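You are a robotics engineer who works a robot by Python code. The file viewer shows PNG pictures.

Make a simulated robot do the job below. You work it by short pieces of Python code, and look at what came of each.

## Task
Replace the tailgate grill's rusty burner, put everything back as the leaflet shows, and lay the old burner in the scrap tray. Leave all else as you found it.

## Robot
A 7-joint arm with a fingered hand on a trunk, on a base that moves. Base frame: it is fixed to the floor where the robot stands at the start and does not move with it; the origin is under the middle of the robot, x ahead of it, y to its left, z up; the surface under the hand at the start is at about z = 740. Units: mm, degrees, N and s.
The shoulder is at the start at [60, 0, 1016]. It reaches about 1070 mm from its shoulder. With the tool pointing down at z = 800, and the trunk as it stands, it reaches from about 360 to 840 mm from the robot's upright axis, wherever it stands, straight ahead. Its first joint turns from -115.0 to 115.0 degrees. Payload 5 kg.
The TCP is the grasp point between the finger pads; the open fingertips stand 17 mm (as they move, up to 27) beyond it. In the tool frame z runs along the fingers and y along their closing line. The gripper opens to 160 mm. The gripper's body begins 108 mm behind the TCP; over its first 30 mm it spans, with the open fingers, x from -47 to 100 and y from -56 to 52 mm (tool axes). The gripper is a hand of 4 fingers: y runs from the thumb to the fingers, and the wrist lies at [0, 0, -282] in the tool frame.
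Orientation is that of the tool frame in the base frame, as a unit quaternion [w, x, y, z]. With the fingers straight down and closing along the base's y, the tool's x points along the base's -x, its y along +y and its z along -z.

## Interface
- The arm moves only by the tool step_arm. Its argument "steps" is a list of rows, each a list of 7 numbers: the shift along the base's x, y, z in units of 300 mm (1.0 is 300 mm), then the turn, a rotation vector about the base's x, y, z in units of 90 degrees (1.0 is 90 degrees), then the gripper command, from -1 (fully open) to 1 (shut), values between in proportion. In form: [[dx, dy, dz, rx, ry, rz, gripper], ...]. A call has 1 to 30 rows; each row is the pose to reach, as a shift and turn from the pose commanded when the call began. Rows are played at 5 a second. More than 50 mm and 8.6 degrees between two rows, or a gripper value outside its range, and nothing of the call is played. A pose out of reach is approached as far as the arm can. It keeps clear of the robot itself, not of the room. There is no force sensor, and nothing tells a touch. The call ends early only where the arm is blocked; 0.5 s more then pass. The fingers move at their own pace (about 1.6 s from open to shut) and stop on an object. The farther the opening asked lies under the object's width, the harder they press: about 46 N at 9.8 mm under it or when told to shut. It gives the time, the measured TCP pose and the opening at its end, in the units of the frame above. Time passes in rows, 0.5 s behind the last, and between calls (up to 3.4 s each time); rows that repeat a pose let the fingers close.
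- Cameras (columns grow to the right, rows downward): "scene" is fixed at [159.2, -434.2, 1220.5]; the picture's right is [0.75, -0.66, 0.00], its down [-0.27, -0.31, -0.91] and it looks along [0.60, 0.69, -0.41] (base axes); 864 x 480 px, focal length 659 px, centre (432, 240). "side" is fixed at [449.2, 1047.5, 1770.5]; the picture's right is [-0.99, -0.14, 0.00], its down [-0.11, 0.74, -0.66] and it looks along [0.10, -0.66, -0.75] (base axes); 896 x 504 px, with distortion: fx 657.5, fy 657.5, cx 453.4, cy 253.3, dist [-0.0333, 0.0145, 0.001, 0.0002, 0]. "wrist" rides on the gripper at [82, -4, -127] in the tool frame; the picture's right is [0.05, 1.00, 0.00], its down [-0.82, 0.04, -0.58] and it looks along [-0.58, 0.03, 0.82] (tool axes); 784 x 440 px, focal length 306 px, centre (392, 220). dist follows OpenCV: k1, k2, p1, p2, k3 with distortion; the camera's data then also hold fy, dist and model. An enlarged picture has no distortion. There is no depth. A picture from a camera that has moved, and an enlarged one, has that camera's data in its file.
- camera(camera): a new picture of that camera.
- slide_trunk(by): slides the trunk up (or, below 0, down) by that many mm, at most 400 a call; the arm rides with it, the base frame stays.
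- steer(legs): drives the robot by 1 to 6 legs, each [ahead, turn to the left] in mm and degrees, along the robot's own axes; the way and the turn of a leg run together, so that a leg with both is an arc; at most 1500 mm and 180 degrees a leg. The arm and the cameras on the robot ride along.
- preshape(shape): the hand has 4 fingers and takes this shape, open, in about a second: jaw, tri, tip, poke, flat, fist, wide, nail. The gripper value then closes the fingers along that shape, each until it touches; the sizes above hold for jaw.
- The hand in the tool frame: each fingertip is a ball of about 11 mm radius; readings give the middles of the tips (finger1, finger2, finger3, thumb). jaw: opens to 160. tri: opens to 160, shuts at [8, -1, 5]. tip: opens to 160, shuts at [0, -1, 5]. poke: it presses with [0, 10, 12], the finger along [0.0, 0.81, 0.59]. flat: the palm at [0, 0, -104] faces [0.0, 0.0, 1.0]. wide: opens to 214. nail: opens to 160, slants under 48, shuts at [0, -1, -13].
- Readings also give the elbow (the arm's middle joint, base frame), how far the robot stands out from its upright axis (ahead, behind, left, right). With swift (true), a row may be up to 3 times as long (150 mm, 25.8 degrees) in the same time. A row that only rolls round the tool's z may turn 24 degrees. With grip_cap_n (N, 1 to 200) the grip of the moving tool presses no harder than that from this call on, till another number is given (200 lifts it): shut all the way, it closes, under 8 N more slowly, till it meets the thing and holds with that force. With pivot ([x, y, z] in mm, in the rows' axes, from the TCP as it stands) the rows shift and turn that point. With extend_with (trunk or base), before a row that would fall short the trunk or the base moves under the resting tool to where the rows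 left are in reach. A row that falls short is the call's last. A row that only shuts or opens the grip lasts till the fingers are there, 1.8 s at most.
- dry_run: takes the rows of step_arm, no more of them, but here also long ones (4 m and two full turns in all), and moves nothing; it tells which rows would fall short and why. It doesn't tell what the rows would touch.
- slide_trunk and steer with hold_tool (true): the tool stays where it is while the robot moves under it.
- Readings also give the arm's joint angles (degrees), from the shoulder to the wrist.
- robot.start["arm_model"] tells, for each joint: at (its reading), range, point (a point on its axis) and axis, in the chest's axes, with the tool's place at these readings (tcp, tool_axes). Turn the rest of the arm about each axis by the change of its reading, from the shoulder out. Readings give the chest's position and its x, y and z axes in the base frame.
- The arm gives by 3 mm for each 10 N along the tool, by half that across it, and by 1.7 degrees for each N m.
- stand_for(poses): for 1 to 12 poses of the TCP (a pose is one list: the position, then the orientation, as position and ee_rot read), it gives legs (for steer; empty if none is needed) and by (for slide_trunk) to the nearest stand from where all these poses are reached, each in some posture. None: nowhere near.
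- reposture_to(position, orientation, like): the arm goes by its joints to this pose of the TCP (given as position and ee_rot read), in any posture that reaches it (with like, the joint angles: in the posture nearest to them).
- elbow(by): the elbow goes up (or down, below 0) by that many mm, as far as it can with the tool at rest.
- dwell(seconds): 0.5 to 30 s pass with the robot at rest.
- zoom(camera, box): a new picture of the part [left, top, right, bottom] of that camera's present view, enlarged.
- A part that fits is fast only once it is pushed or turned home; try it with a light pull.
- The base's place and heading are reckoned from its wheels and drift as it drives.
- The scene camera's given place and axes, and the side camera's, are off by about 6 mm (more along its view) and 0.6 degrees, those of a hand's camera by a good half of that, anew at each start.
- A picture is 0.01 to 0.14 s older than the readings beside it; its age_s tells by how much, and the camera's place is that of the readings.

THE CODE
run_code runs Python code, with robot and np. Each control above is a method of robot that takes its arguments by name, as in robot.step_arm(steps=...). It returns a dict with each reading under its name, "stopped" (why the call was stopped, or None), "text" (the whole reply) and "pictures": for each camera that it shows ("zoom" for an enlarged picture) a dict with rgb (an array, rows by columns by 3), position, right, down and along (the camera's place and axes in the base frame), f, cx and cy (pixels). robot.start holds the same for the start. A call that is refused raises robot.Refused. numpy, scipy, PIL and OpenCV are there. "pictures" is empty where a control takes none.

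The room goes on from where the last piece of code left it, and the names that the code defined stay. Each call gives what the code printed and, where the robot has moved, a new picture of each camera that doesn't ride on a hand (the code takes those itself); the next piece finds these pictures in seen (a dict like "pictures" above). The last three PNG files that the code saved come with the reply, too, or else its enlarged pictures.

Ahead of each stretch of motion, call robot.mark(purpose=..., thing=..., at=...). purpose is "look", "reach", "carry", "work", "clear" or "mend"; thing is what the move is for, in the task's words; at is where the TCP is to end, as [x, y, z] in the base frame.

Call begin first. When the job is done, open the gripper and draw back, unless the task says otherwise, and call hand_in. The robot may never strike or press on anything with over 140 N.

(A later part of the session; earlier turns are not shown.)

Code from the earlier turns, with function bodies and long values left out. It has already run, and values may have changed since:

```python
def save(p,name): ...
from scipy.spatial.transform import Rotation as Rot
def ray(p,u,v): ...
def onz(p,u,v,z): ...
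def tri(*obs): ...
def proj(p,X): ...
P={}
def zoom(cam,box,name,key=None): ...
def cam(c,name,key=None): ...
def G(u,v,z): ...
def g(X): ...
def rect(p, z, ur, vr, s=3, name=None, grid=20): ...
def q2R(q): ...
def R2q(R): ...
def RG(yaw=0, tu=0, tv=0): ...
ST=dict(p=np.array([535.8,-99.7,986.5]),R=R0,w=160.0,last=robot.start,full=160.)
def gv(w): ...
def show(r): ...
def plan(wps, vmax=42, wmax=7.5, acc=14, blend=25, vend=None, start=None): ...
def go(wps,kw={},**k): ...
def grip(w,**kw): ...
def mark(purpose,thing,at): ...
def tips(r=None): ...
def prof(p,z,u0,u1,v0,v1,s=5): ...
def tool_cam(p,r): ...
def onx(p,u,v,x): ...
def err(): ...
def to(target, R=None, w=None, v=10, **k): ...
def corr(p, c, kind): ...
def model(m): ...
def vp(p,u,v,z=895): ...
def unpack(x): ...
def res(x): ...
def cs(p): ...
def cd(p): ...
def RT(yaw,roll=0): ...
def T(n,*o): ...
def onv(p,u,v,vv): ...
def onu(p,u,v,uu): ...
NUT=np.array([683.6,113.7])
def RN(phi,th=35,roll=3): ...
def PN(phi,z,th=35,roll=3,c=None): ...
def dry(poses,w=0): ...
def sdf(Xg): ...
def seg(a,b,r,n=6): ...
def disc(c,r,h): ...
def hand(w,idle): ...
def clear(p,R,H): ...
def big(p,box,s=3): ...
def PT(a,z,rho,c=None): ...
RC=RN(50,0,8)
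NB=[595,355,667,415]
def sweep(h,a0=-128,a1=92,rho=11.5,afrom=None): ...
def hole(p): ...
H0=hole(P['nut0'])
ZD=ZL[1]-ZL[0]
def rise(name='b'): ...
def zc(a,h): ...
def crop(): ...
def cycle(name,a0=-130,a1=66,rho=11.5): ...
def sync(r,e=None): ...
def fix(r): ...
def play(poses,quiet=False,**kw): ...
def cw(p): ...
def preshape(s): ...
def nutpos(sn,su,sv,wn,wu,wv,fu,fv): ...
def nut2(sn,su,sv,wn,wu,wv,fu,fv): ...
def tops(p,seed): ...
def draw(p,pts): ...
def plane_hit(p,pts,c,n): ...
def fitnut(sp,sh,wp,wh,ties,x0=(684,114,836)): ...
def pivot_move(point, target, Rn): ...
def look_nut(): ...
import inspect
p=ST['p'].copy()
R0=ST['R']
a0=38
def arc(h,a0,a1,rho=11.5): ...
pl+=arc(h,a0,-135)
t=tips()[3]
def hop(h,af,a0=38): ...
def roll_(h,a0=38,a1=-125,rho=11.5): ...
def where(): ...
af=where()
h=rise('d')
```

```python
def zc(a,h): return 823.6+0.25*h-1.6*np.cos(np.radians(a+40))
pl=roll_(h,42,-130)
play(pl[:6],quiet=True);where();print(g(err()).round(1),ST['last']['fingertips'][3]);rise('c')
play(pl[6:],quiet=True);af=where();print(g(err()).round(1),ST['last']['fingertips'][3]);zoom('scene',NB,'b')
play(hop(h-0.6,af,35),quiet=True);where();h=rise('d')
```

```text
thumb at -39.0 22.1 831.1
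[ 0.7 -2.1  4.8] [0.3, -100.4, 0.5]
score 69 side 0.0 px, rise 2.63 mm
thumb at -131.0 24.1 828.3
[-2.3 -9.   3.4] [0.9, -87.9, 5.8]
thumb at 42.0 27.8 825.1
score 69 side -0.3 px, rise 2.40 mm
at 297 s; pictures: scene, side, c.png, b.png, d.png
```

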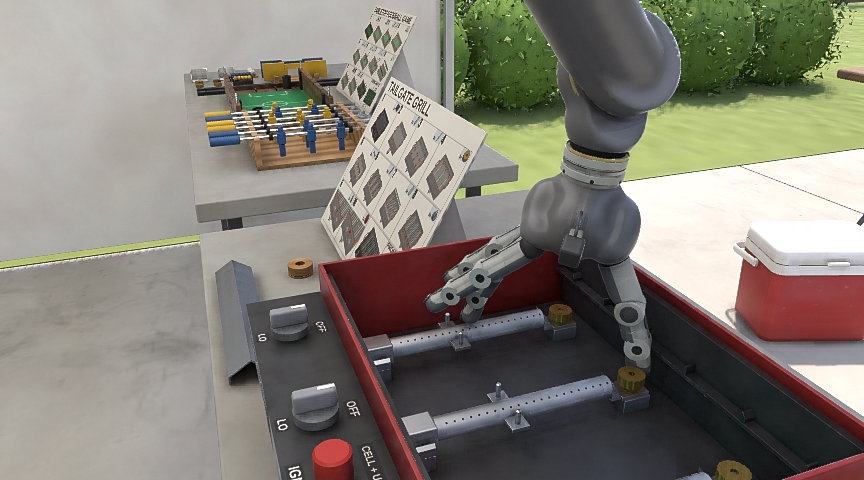

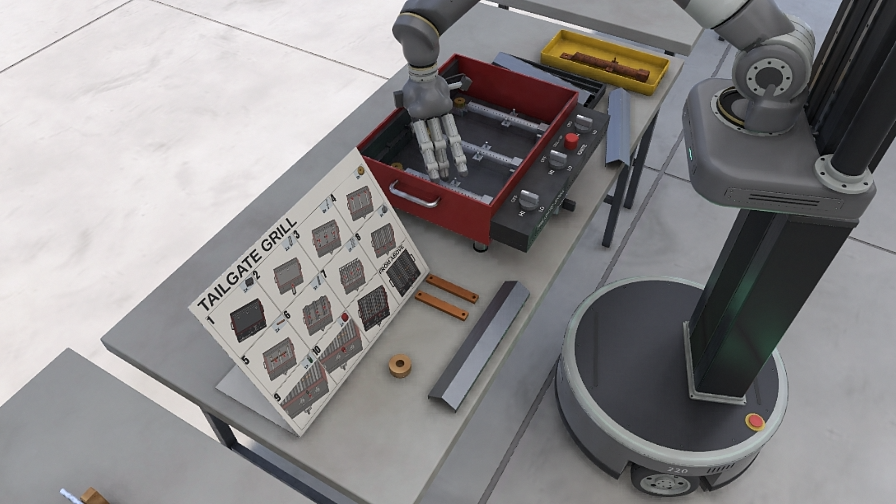

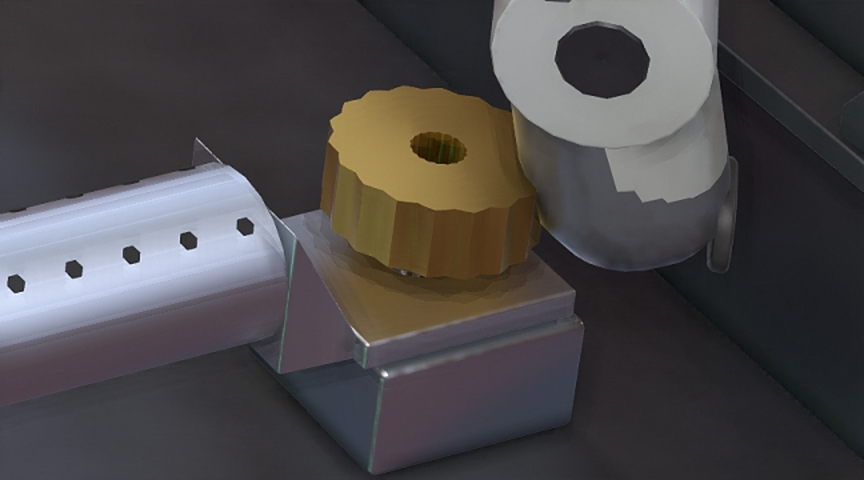

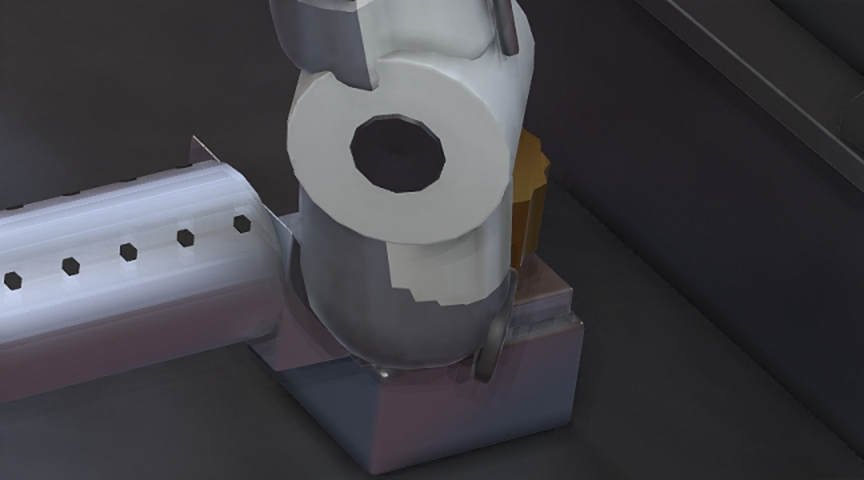

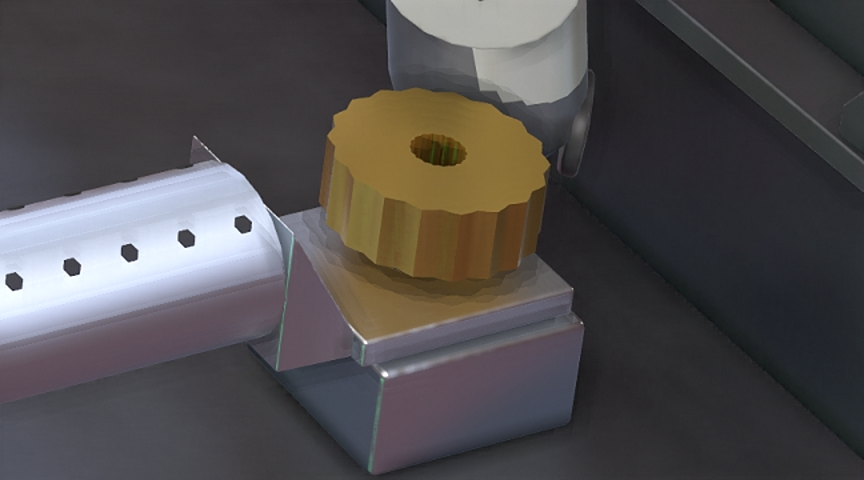

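```python
def zc(a,h): return 823.6+0.25*h-2.2*np.cos(np.radians(a+40))
a0=35
for i in range(3):
    play(roll_(h,a0,-120)+hop(h-0.5,-112,44),quiet=True);a0=44;where();h=rise('bcd'[i])
    if h<0.4: break
```

```text
thumb at 50.0 26.5 824.7
score 70 side 2.7 px, rise 1.88 mm
thumb at 46.0 26.4 826.9
score 69 side 1.7 px, rise 1.43 mm
thumb at 46.0 25.5 826.3
score 63 side 2.2 px, rise 0.83 mm
at 308 s; pictures: scene, side, b.png, c.png, d.png
```

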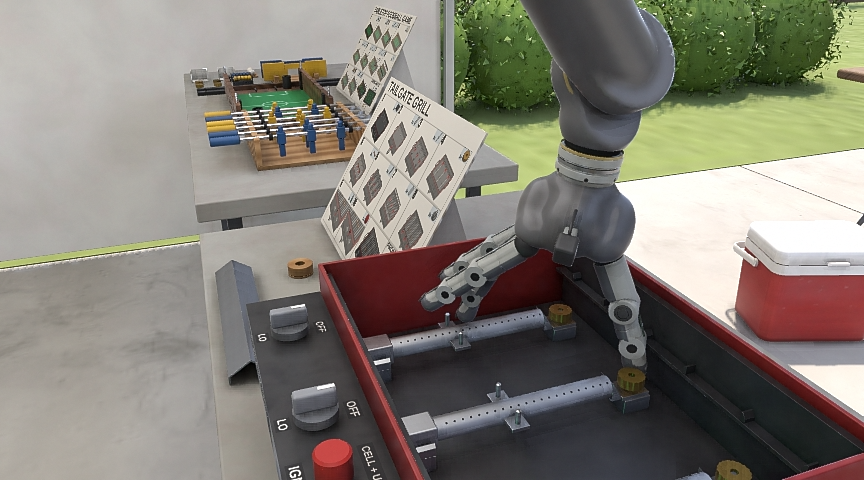

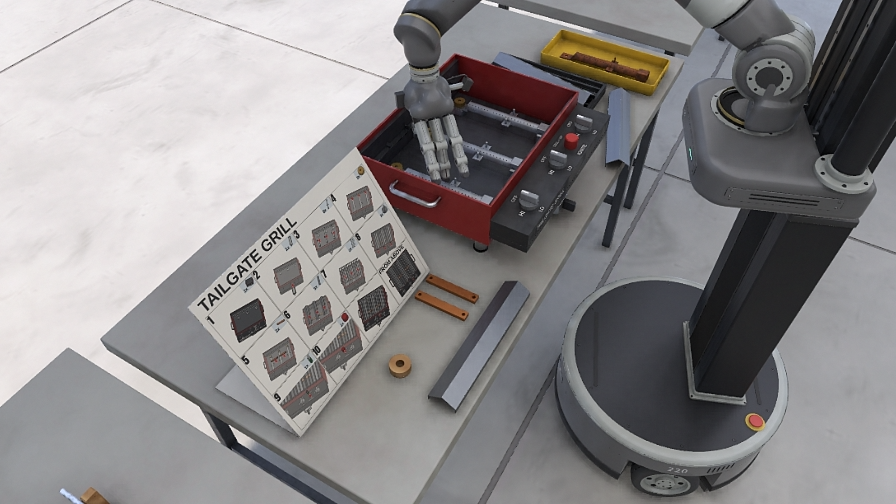

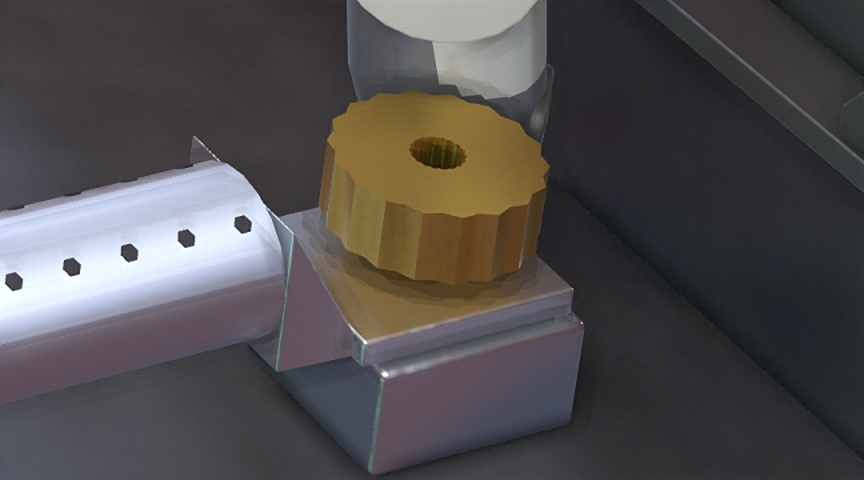

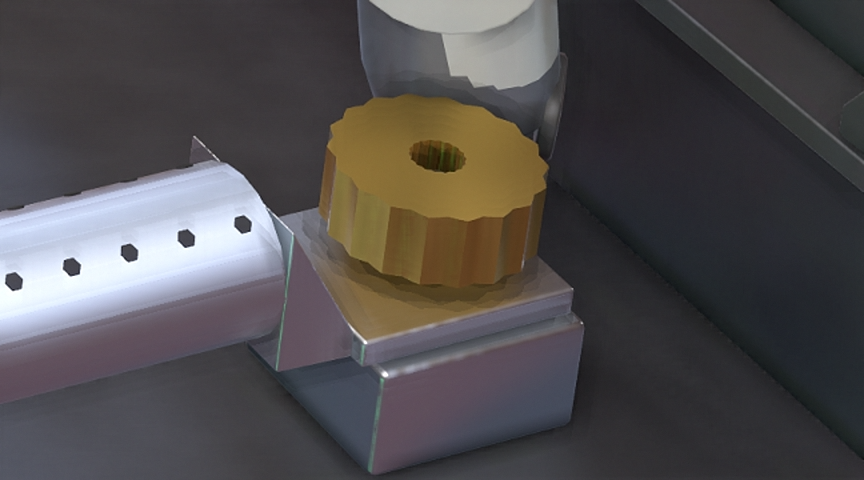

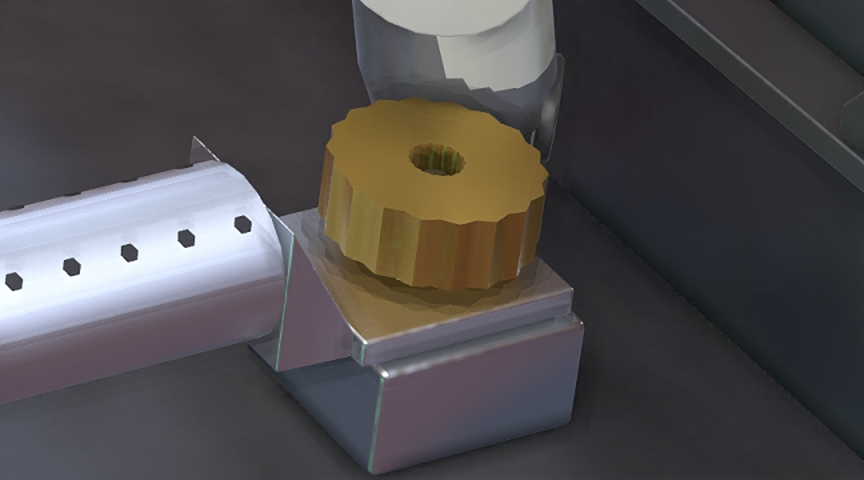

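```python
play(roll_(h,44,-120)+hop(0.3,-112,44),quiet=True);where();h=rise('d')
```

```text
thumb at 54.0 26.5 826.5
score 67 side 0.5 px, rise 0.53 mm
at 312 s; pictures: scene, side, d.png
```

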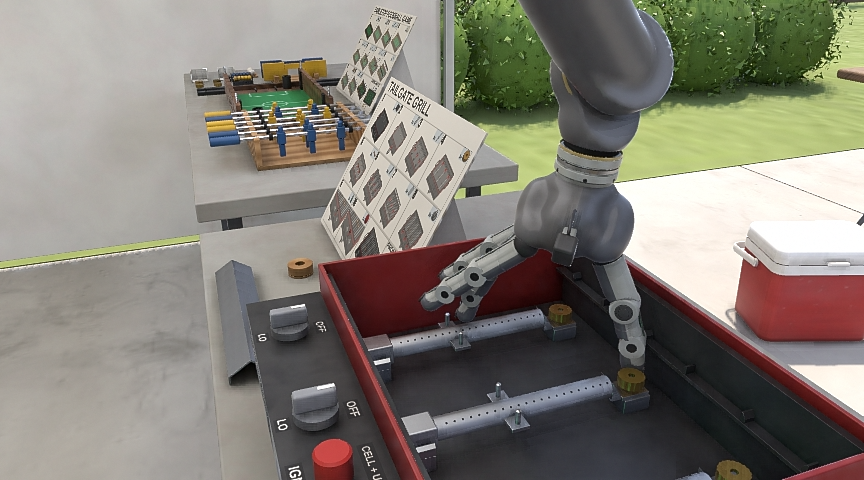

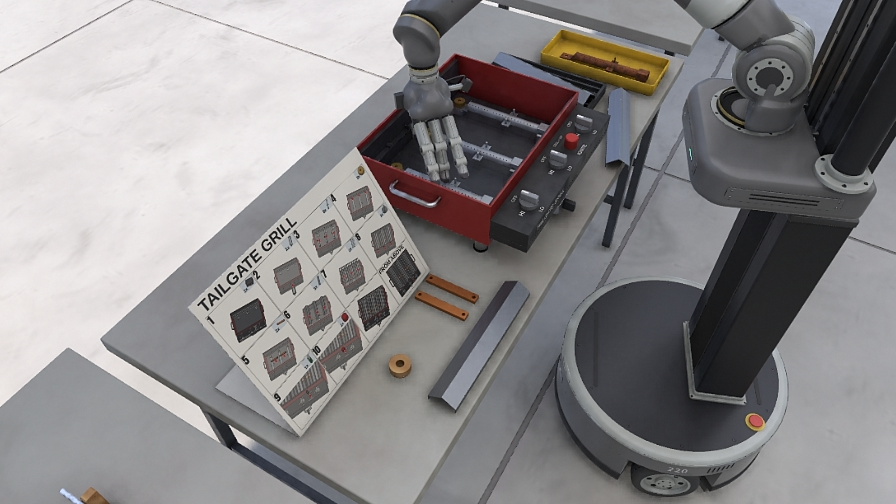

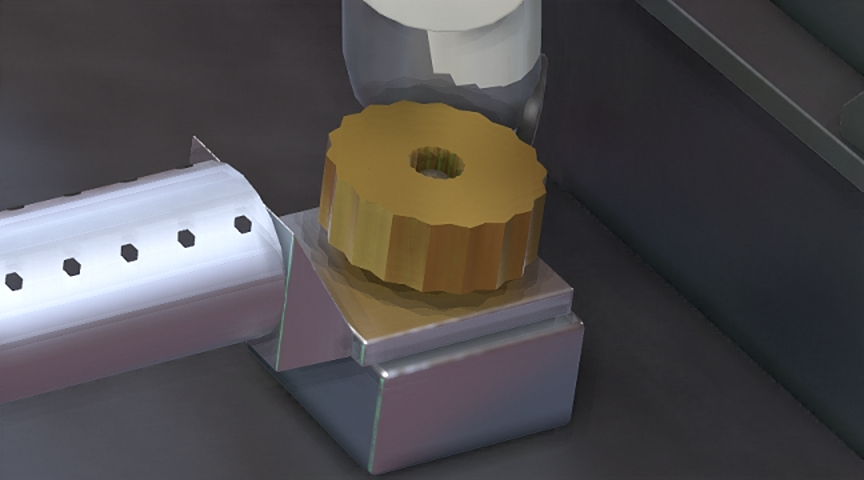

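```python
Pprev=P['d']
play(roll_(h,44,-120)+hop(0,-112,44),quiet=True);where();h=rise('d')
print(H0,ZD,list(P.keys()))
```

```text
thumb at 49.0 26.4 826.2
score 59 side 0.9 px, rise 0.08 mm
(np.float32(68.46065), np.float64(434.0), np.float64(166.0)) [ 0.9 -6.7] ['s1', 's2', 'd1', 'd2', 'w1', 'w2', 'b', 'c', 'W1', 'W2', 'W3', 'a', 'W4', 'W5', 's3', 's4', 'W6', 'W7', 's5', 'd3', 's6', 's7', 's8', 's9', 'd4', 'd5', 's10', 'W8', 'd6', 'Wr', 'W9', 'W10', 'W11', 's11', 's12', 'd7', 'W12', 'W13', 'd8', 'W14', 'nut0', 'W15', 'W16', 'W17', 'cradle', 'W18', 'W19', 'W20', 's13', 'd9', 's14', 'd10', 's15', 'W21', 's16', 'n1', 'n2', 'n3', 'W22', 'rn', 'rnw', 'd']
at 316 s; pictures: scene, side, d.png
```

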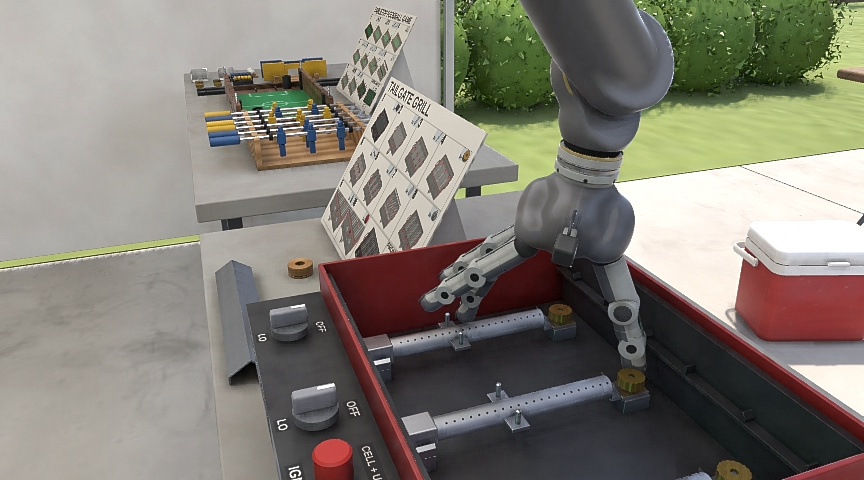

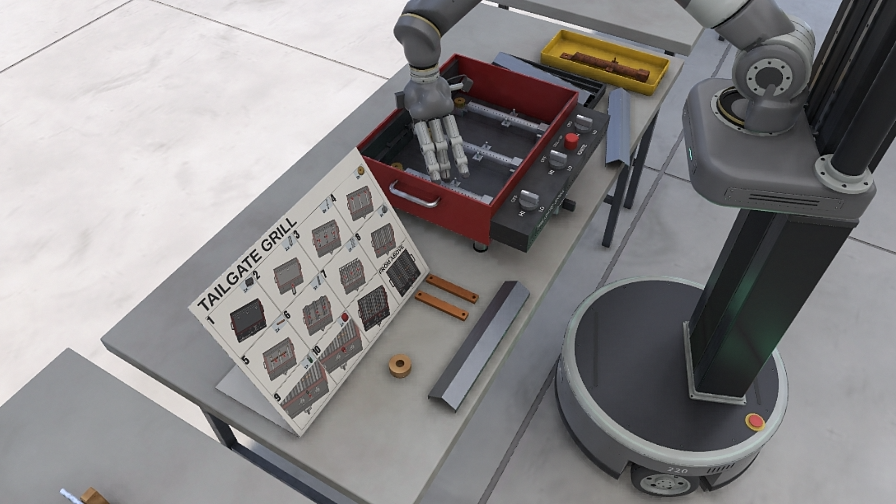

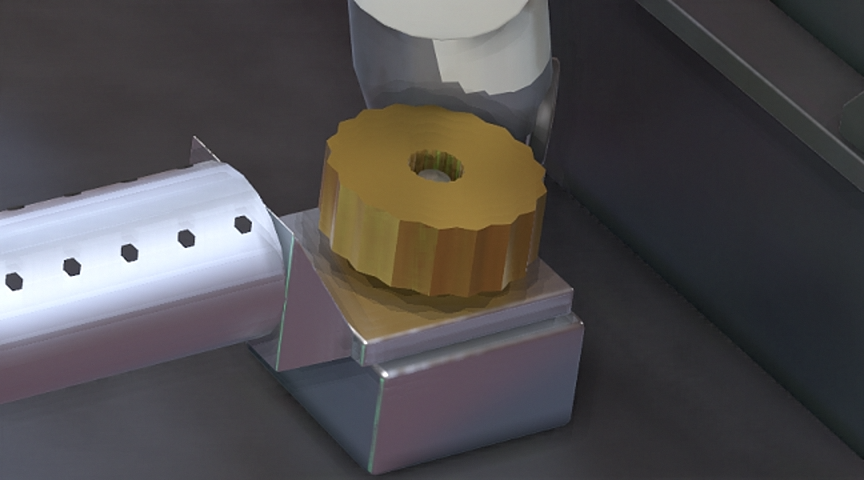

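```python
a=P['nut0']['rgb'];b=P['d']['rgb']
from PIL import Image
im=np.hstack([a[70:320,290:580],b[70:320,290:580]]);Image.fromarray(im).resize((im.shape[1]*2,im.shape[0]*2),Image.BICUBIC).save('a.png')
for f in (45,42,35,25,15,5,0):
    print(f,{k:v[0] for k,v in clear(*PN(f,825.5,27),hand(40,2)).items()},{k:v[0] for k,v in clear(*PN(f,825.5,27),hand(20,2)).items()})
```

```text
45 {'finger': 4.3, 'thumb': 0.8, 'idle1': 21.0, 'idle3': 40.7, 'cam': 45.7} {'finger': 1.4, 'thumb': -2.7, 'idle1': 21.0, 'idle3': 40.7, 'cam': 45.7}
42 {'finger': 5.9, 'thumb': 1.0, 'idle1': 21.0, 'idle3': 39.4, 'cam': 48.9} {'finger': 2.5, 'thumb': -2.6, 'idle1': 21.0, 'idle3': 39.4, 'cam': 48.9}
35 {'finger': 8.8, 'thumb': 2.0, 'idle1': 21.0, 'idle3': 35.2, 'cam': 49.8} {'finger': 3.9, 'thumb': -2.3, 'idle1': 21.0, 'idle3': 35.2, 'cam': 49.8}
25 {'finger': 9.8, 'thumb': 3.7, 'idle1': 21.0, 'idle3': 27.4, 'cam': 36.7} {'finger': 4.1, 'thumb': -1.9, 'idle1': 21.0, 'idle3': 27.4, 'cam': 36.7}
15 {'finger': 10.4, 'thumb': 4.5, 'idle1': 21.0, 'idle3': 14.2, 'cam': 30.2} {'finger': 4.2, 'thumb': -1.6, 'idle1': 21.0, 'idle3': 14.2, 'cam': 30.2}
5 {'finger': 10.4, 'thumb': 4.6, 'idle1': 15.3, 'idle3': 1.5, 'cam': 31.0} {'finger': 4.2, 'thumb': -1.6, 'idle1': 15.3, 'idle3': 1.5, 'cam': 31.0}
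0 {'finger': 10.2, 'thumb': 4.3, 'idle1': 13.4, 'idle3': -6.2, 'cam': 30.5} {'finger': 4.1, 'thumb': -1.7, 'idle1': 13.4, 'idle3': -6.2, 'cam': 30.5}
at 316 s; pictures: a.png
```

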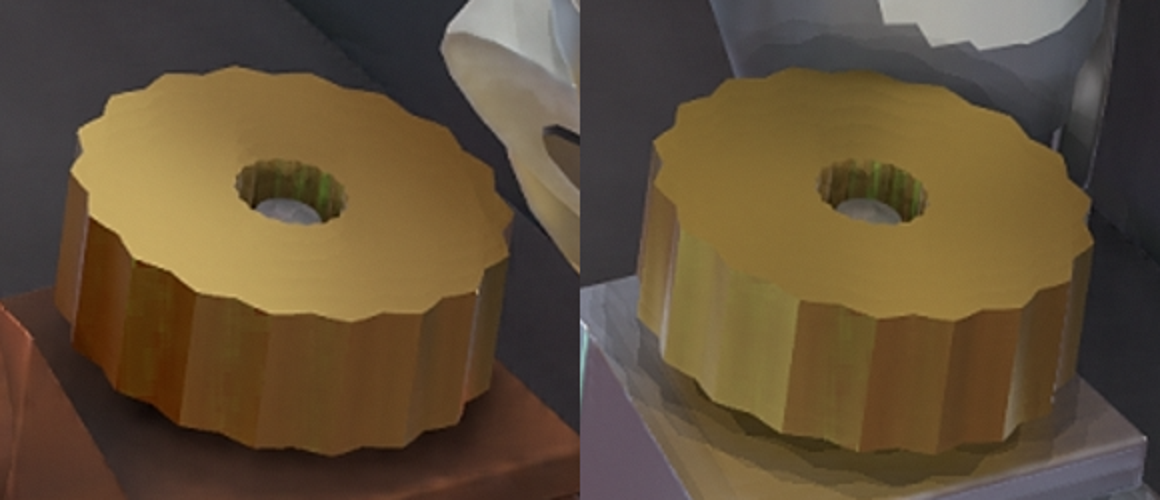

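```python
mark('work','thumb nut',PN(42,825.5,27)[0])
p1=PT(49,848,20)
pl=plan([(p1,RC,120,14),(PN(42,848,27)[0]+G(-3,0,0),RN(42,27),40,14),(*PN(42,826,27),40,9)],vmax=14,wmax=5,blend=8)
pl=[(p,R,max(40,w-25) if i>1 else w) for i,(p,R,w) in enumerate(pl)]
print([(round(w),min(v[0] for v in clear(p,R,hand(min(w+25,150) if w>41 else 40,2)).values())) for p,R,w in pl])
play(pl,grip_cap_n=200)
zoom('wrist',[320,150,460,245],'b');rise('d');print(tips())
```

```text
[(142, 5.1), (122, 13.1), (86, 20.6), (76, 20.5), (66, 19.9), (57, 18.4), (47, 15.9), (40, 17.5), (40, 13.8), (40, 8.4), (40, 6.5), (40, 5.2), (40, 1.3)]
t 318.8 uvz [678.9 113.9 833.1] err [-1.9  0.6  2.8] rot err [-0.1  0.2 -0.1] w 38.7 stop None
   joints [51.9, 54.5, 35.1, 105.0, 8.1, 11.0, -146.0] tips [[29.5, 124.3, -14.5], [0.4, 29.9, 6.8], [-29.6, 123.9, -16.1], [-0.6, -32.9, 4.5]]
score 67 side 0.4 px, rise 0.08 mm
[[584.5 198.7 853.8]
 [665.  141.2 833. ]
 [629.4 220.  885.9]
 [698.6  89.  823.3]]
at 319 s; pictures: scene, side, b.png, d.png
```

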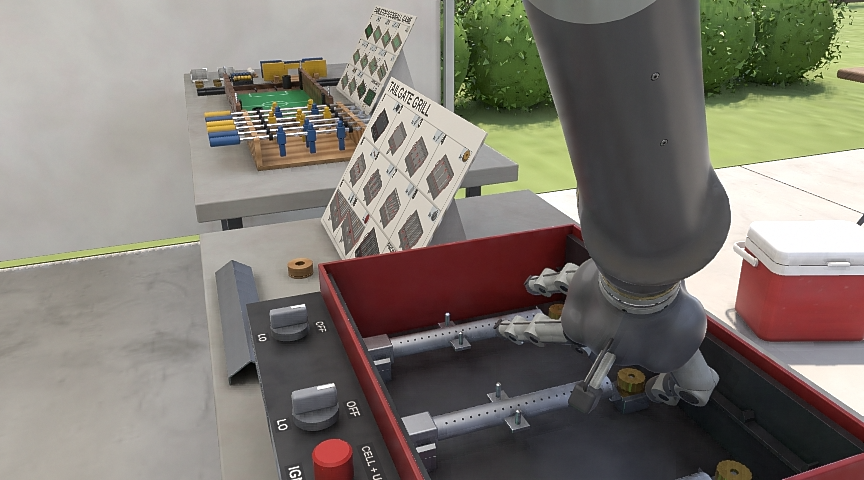

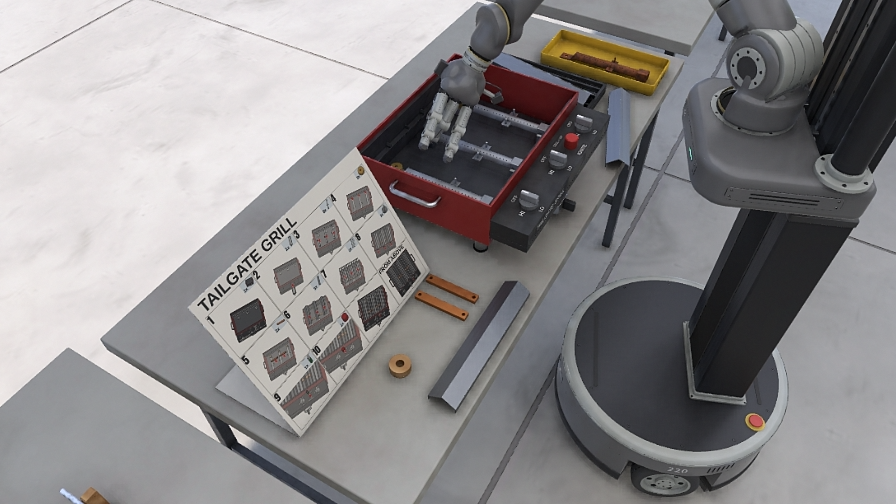

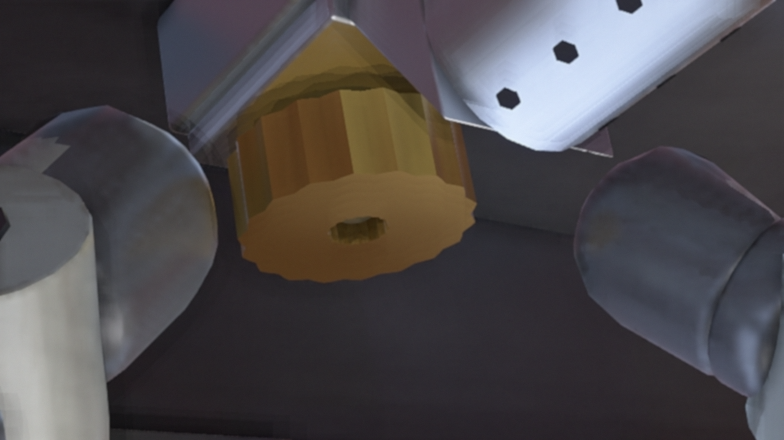

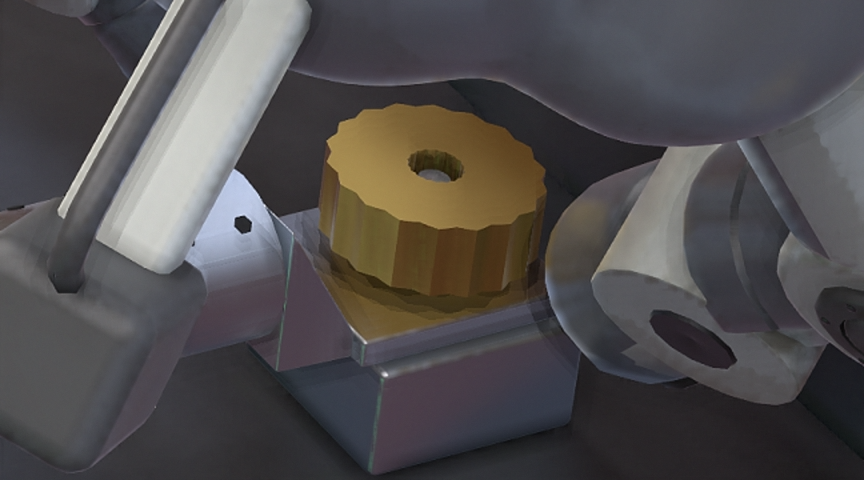

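```python
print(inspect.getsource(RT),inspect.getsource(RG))
for R in (RN(42,27),RN(5,27),RN(21,5.5),ST['R'],q2R(ST['last']['ee_rot'])):
    print([g(R.apply(e)).round(3).tolist() for e in np.eye(3)])
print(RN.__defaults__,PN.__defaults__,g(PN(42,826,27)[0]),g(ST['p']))
```

```text
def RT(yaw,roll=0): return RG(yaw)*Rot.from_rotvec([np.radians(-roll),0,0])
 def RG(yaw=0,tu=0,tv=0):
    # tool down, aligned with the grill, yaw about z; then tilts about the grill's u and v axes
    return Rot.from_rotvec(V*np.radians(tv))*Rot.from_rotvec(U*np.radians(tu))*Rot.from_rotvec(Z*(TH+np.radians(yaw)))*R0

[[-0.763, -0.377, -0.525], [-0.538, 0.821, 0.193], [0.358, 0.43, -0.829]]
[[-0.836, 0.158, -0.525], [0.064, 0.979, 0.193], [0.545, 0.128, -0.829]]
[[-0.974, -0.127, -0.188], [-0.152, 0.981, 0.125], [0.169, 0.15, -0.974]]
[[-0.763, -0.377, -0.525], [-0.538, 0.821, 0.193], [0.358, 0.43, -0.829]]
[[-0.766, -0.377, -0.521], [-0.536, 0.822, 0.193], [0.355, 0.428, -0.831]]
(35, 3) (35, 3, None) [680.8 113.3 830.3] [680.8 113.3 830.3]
at 319 s; pictures: none, as the robot has not moved
```

```python
import types,dis
R0=Rot.from_quat([0,1,0,0])
print((RN(50,0,8)*RC.inv()).magnitude())
def gl(code):
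    s={i.argval for i in dis.get_instructions(code) if i.opname in('LOAD_GLOBAL','LOAD_NAME')}
    for c_ in code.co_consts:
        if isinstance(c_,types.CodeType): s|=gl(c_)
    return s
bad={'p','c','pl','a','b','h','t','a0','f','im','R','q','arc','hop','where','fn','dz','p1','i','af','R0'}
for k_,v_ in list(globals().items()):
    if isinstance(v_,types.FunctionType) and v_.__globals__ is globals():
        s_=gl(v_.__code__)&bad
        if s_: print(k_,s_)
pl=plan([(*PN(40,825.5,27),40,4)],vmax=4,wmax=4)
print(len(pl),[{k:v[0] for k,v in clear(p,R,hand(40,2)).items()} for p,R,w in pl])
print(robot.dry_run(steps=[[*map(float,(p-ST['p'])/300),*map(float,(R*ST['R'].inv()).as_rotvec(degrees=True)/90),0.5] for p,R,w in pl+[(*PN(f,825.5,27),0) for f in (33,26,19,12,6)]])['text'])
```

```text
0.0
RG {'R0'}
cycle {'h'}
4 [{'finger': 5.0, 'thumb': 1.7, 'idle1': 18.2, 'idle3': 37.0, 'cam': 51.4}, {'finger': 4.0, 'thumb': 0.2, 'idle1': 15.0, 'idle3': 34.7, 'cam': 53.7}, {'finger': 3.0, 'thumb': 0.2, 'idle1': 12.0, 'idle3': 32.9, 'cam': 56.3}, {'finger': 1.8, 'thumb': -1.0, 'idle1': 9.1, 'idle3': 31.6, 'cam': 59.1}]
every row is in reach
fingertips at the last pose, as now bent (base frame): [[672.0, -14.0, 837.0], [684.0, -114.0, 827.0], [723.0, -28.0, 865.0], [668.0, -175.0, 827.0]]
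at 319 s; pictures: scene, side
```

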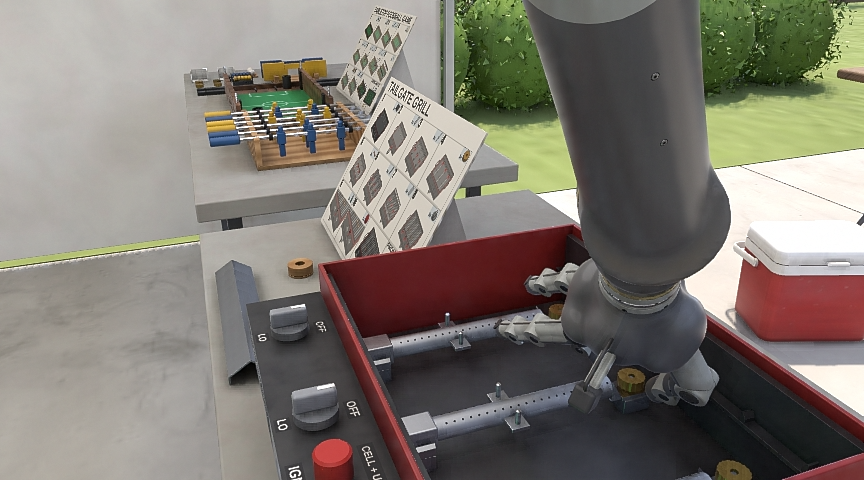

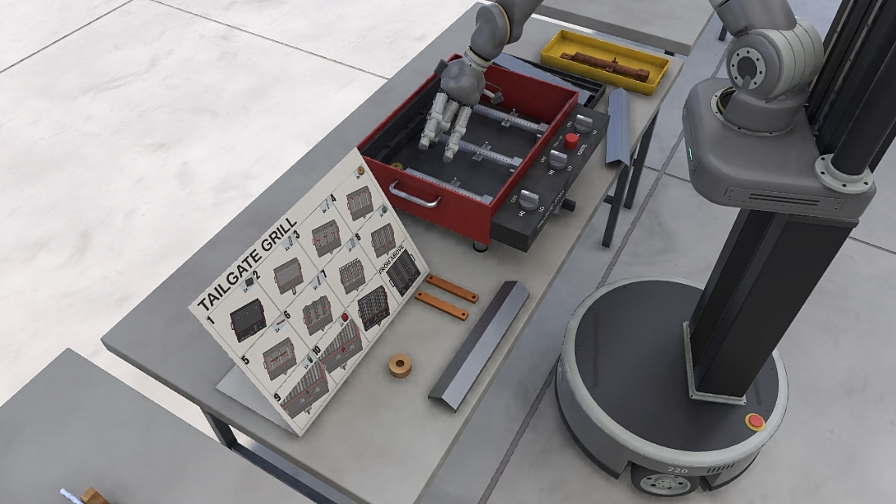

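```python
mark('work','thumb nut',PN(6,825.5,27)[0])
pl=plan([(*PN(38,825.3,27),32,5)],vmax=5,wmax=5)
play(pl+[(pl[-1][0],pl[-1][1],0)],grip_cap_n=200)
zoom('wrist',[320,150,460,245],'b','t0');rise('d');P['t0s']=P['d'];print(tips())
```

```text
t 321.3 uvz [680.3 116.  831.4] err [-0.5  2.2  1.8] rot err [-0.2  0.3 -0.3] w 20.4 stop None
   joints [40.2, 49.7, 24.8, 103.6, 3.8, 13.5, -144.0] tips [[29.9, 111.2, -3.4], [0.2, 16.0, 5.4], [-29.3, 112.1, -4.7], [0.3, -25.2, 3.5]]
score 68 side 0.4 px, rise 0.08 mm
[[588.  184.8 826.3]
 [671.8 130.  827.2]
 [628.9 217.4 854. ]
 [697.   97.4 827. ]]
at 321 s; pictures: scene, side, b.png, d.png
```

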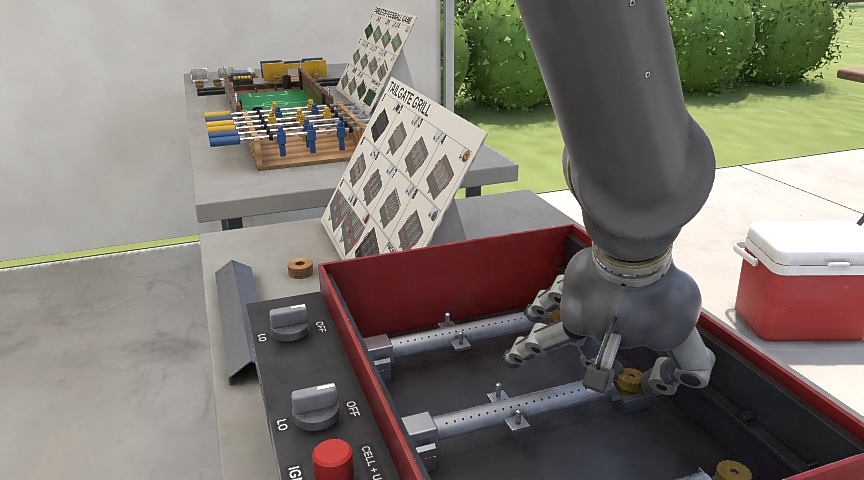

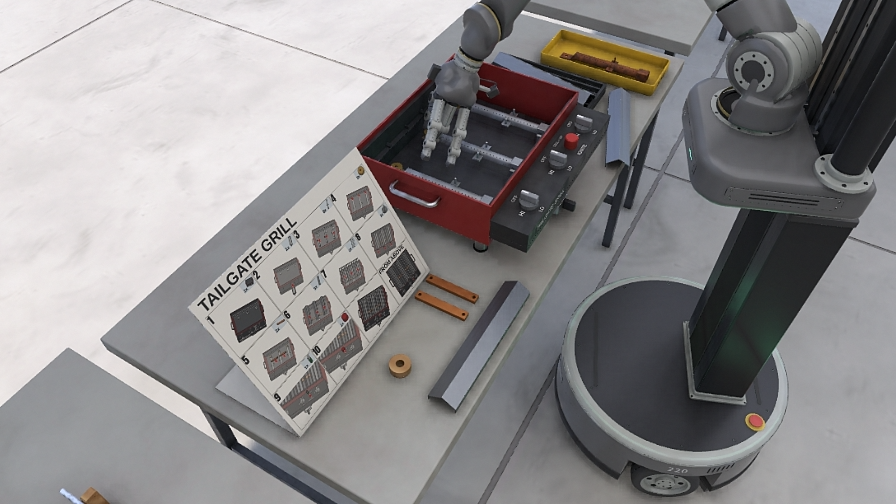

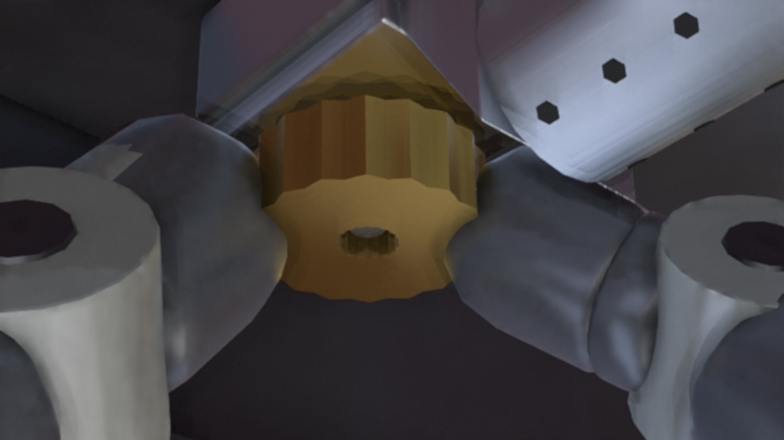

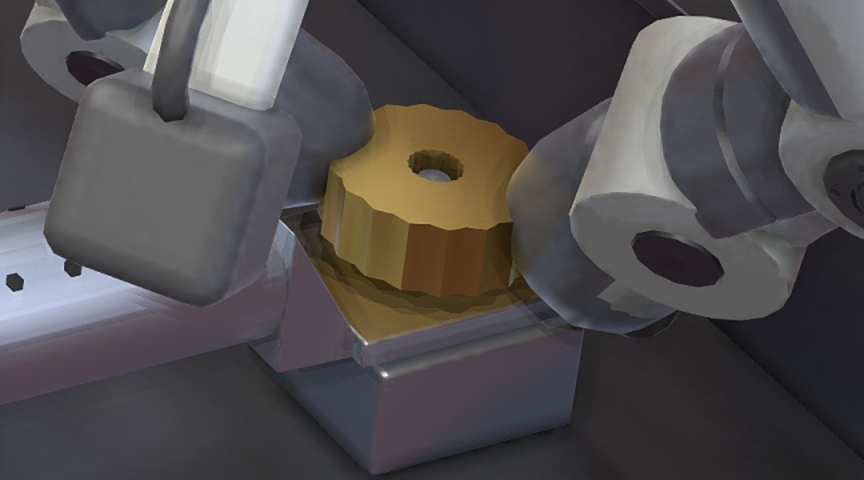

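```python
print([{k:v[0] for k,v in clear(*PN(f,825.3,27),hand(20,1)).items()} for f in (10,6)])
play([(*PN(f,825.1,27),0) for f in (34,27,20,13,7)])
zoom('wrist',[320,150,460,245],'b','t1');rise('d');P['t1s']=P['d'];print(tips())
```

```text
[{'finger': 1.1, 'thumb': 1.1, 'idle1': 12.1, 'idle3': 16.9, 'cam': 44.7}, {'finger': 1.2, 'thumb': 1.2, 'idle1': 8.7, 'idle3': 15.6, 'cam': 44.4}]
t 322.8 uvz [681.4 115.9 830.4] err [0.1 0.7 1. ] rot err [0.  0.5 0. ] w 20.7 stop None
   joints [17.9, 44.3, 4.9, 109.0, 23.3, 0.4, -115.5] tips [[30.2, 93.6, 3.7], [0.2, 16.0, 5.4], [-30.9, 95.5, 5.5], [0.3, -25.2, 3.5]]
score 54 side -0.5 px, rise -0.00 mm
[[642.6 205.5 818.1]
 [681.2 132.2 826.3]
 [697.4 214.2 843.9]
 [686.3  91.3 825.9]]
at 323 s; pictures: scene, side, b.png, d.png
```

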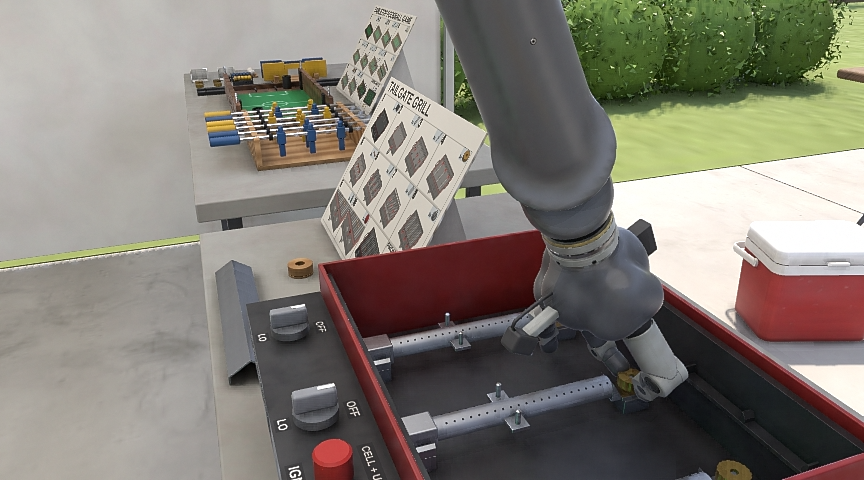

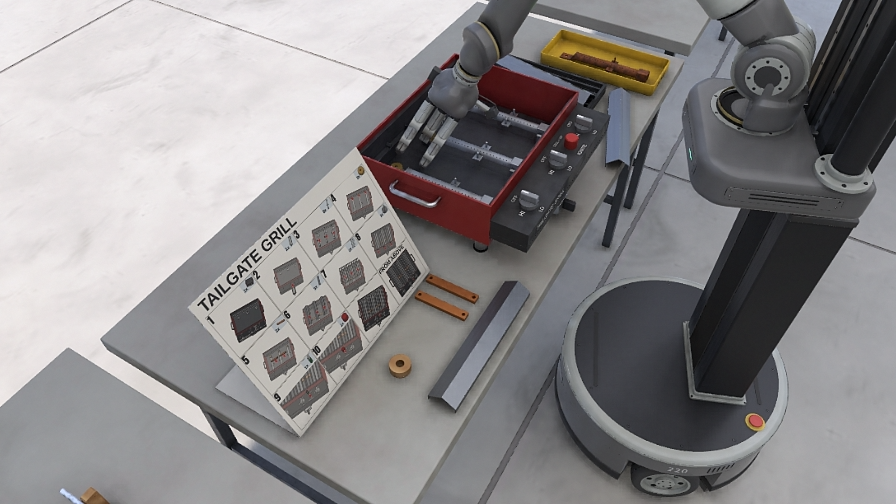

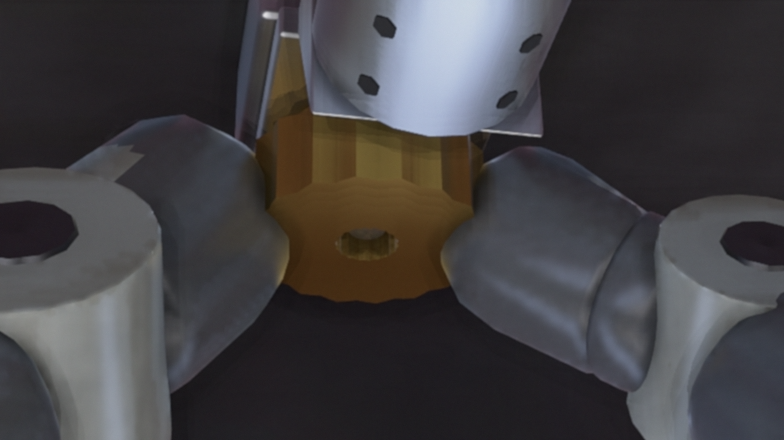

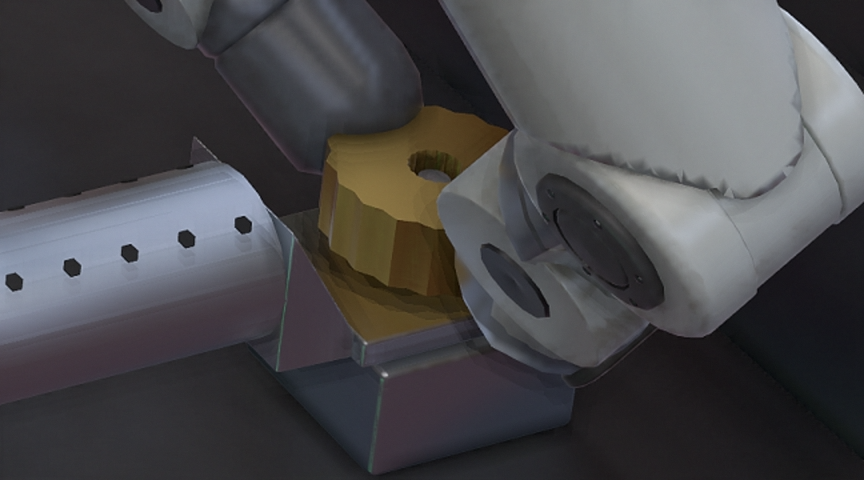

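```python
play([(*PN(3.5,825.1,27),0)])
zoom('wrist',[320,150,460,245],'b','t2');rise('d');P['t2s']=P['d']
im=np.vstack([np.hstack([P[k]['rgb'][90:310,300:500] for k in('nut0','t0s','t1s','t2s')]),np.hstack([P[k]['rgb'][90:310,270:470] for k in('t0','t0','t1','t2')])])
im=np.clip((im/255.)**0.7*300,0,255).astype(np.uint8)
Image.fromarray(im).resize((1600,880),Image.BICUBIC).save('a.png')
```

```text
t 323.3 uvz [681.5 115.9 830.5] err [0.1 0.6 1.1] rot err [0.1 0.2 0.1] w 20.7 stop None
   joints [15.0, 44.2, 2.3, 109.2, 25.8, -0.4, -112.6] tips [[30.2, 93.6, 3.7], [0.2, 16.0, 5.4], [-30.9, 95.5, 5.5], [0.3, -25.2, 3.5]]
score 40 side -1.6 px, rise 0.15 mm
at 323 s; pictures: scene, side, b.png, d.png, a.png
```

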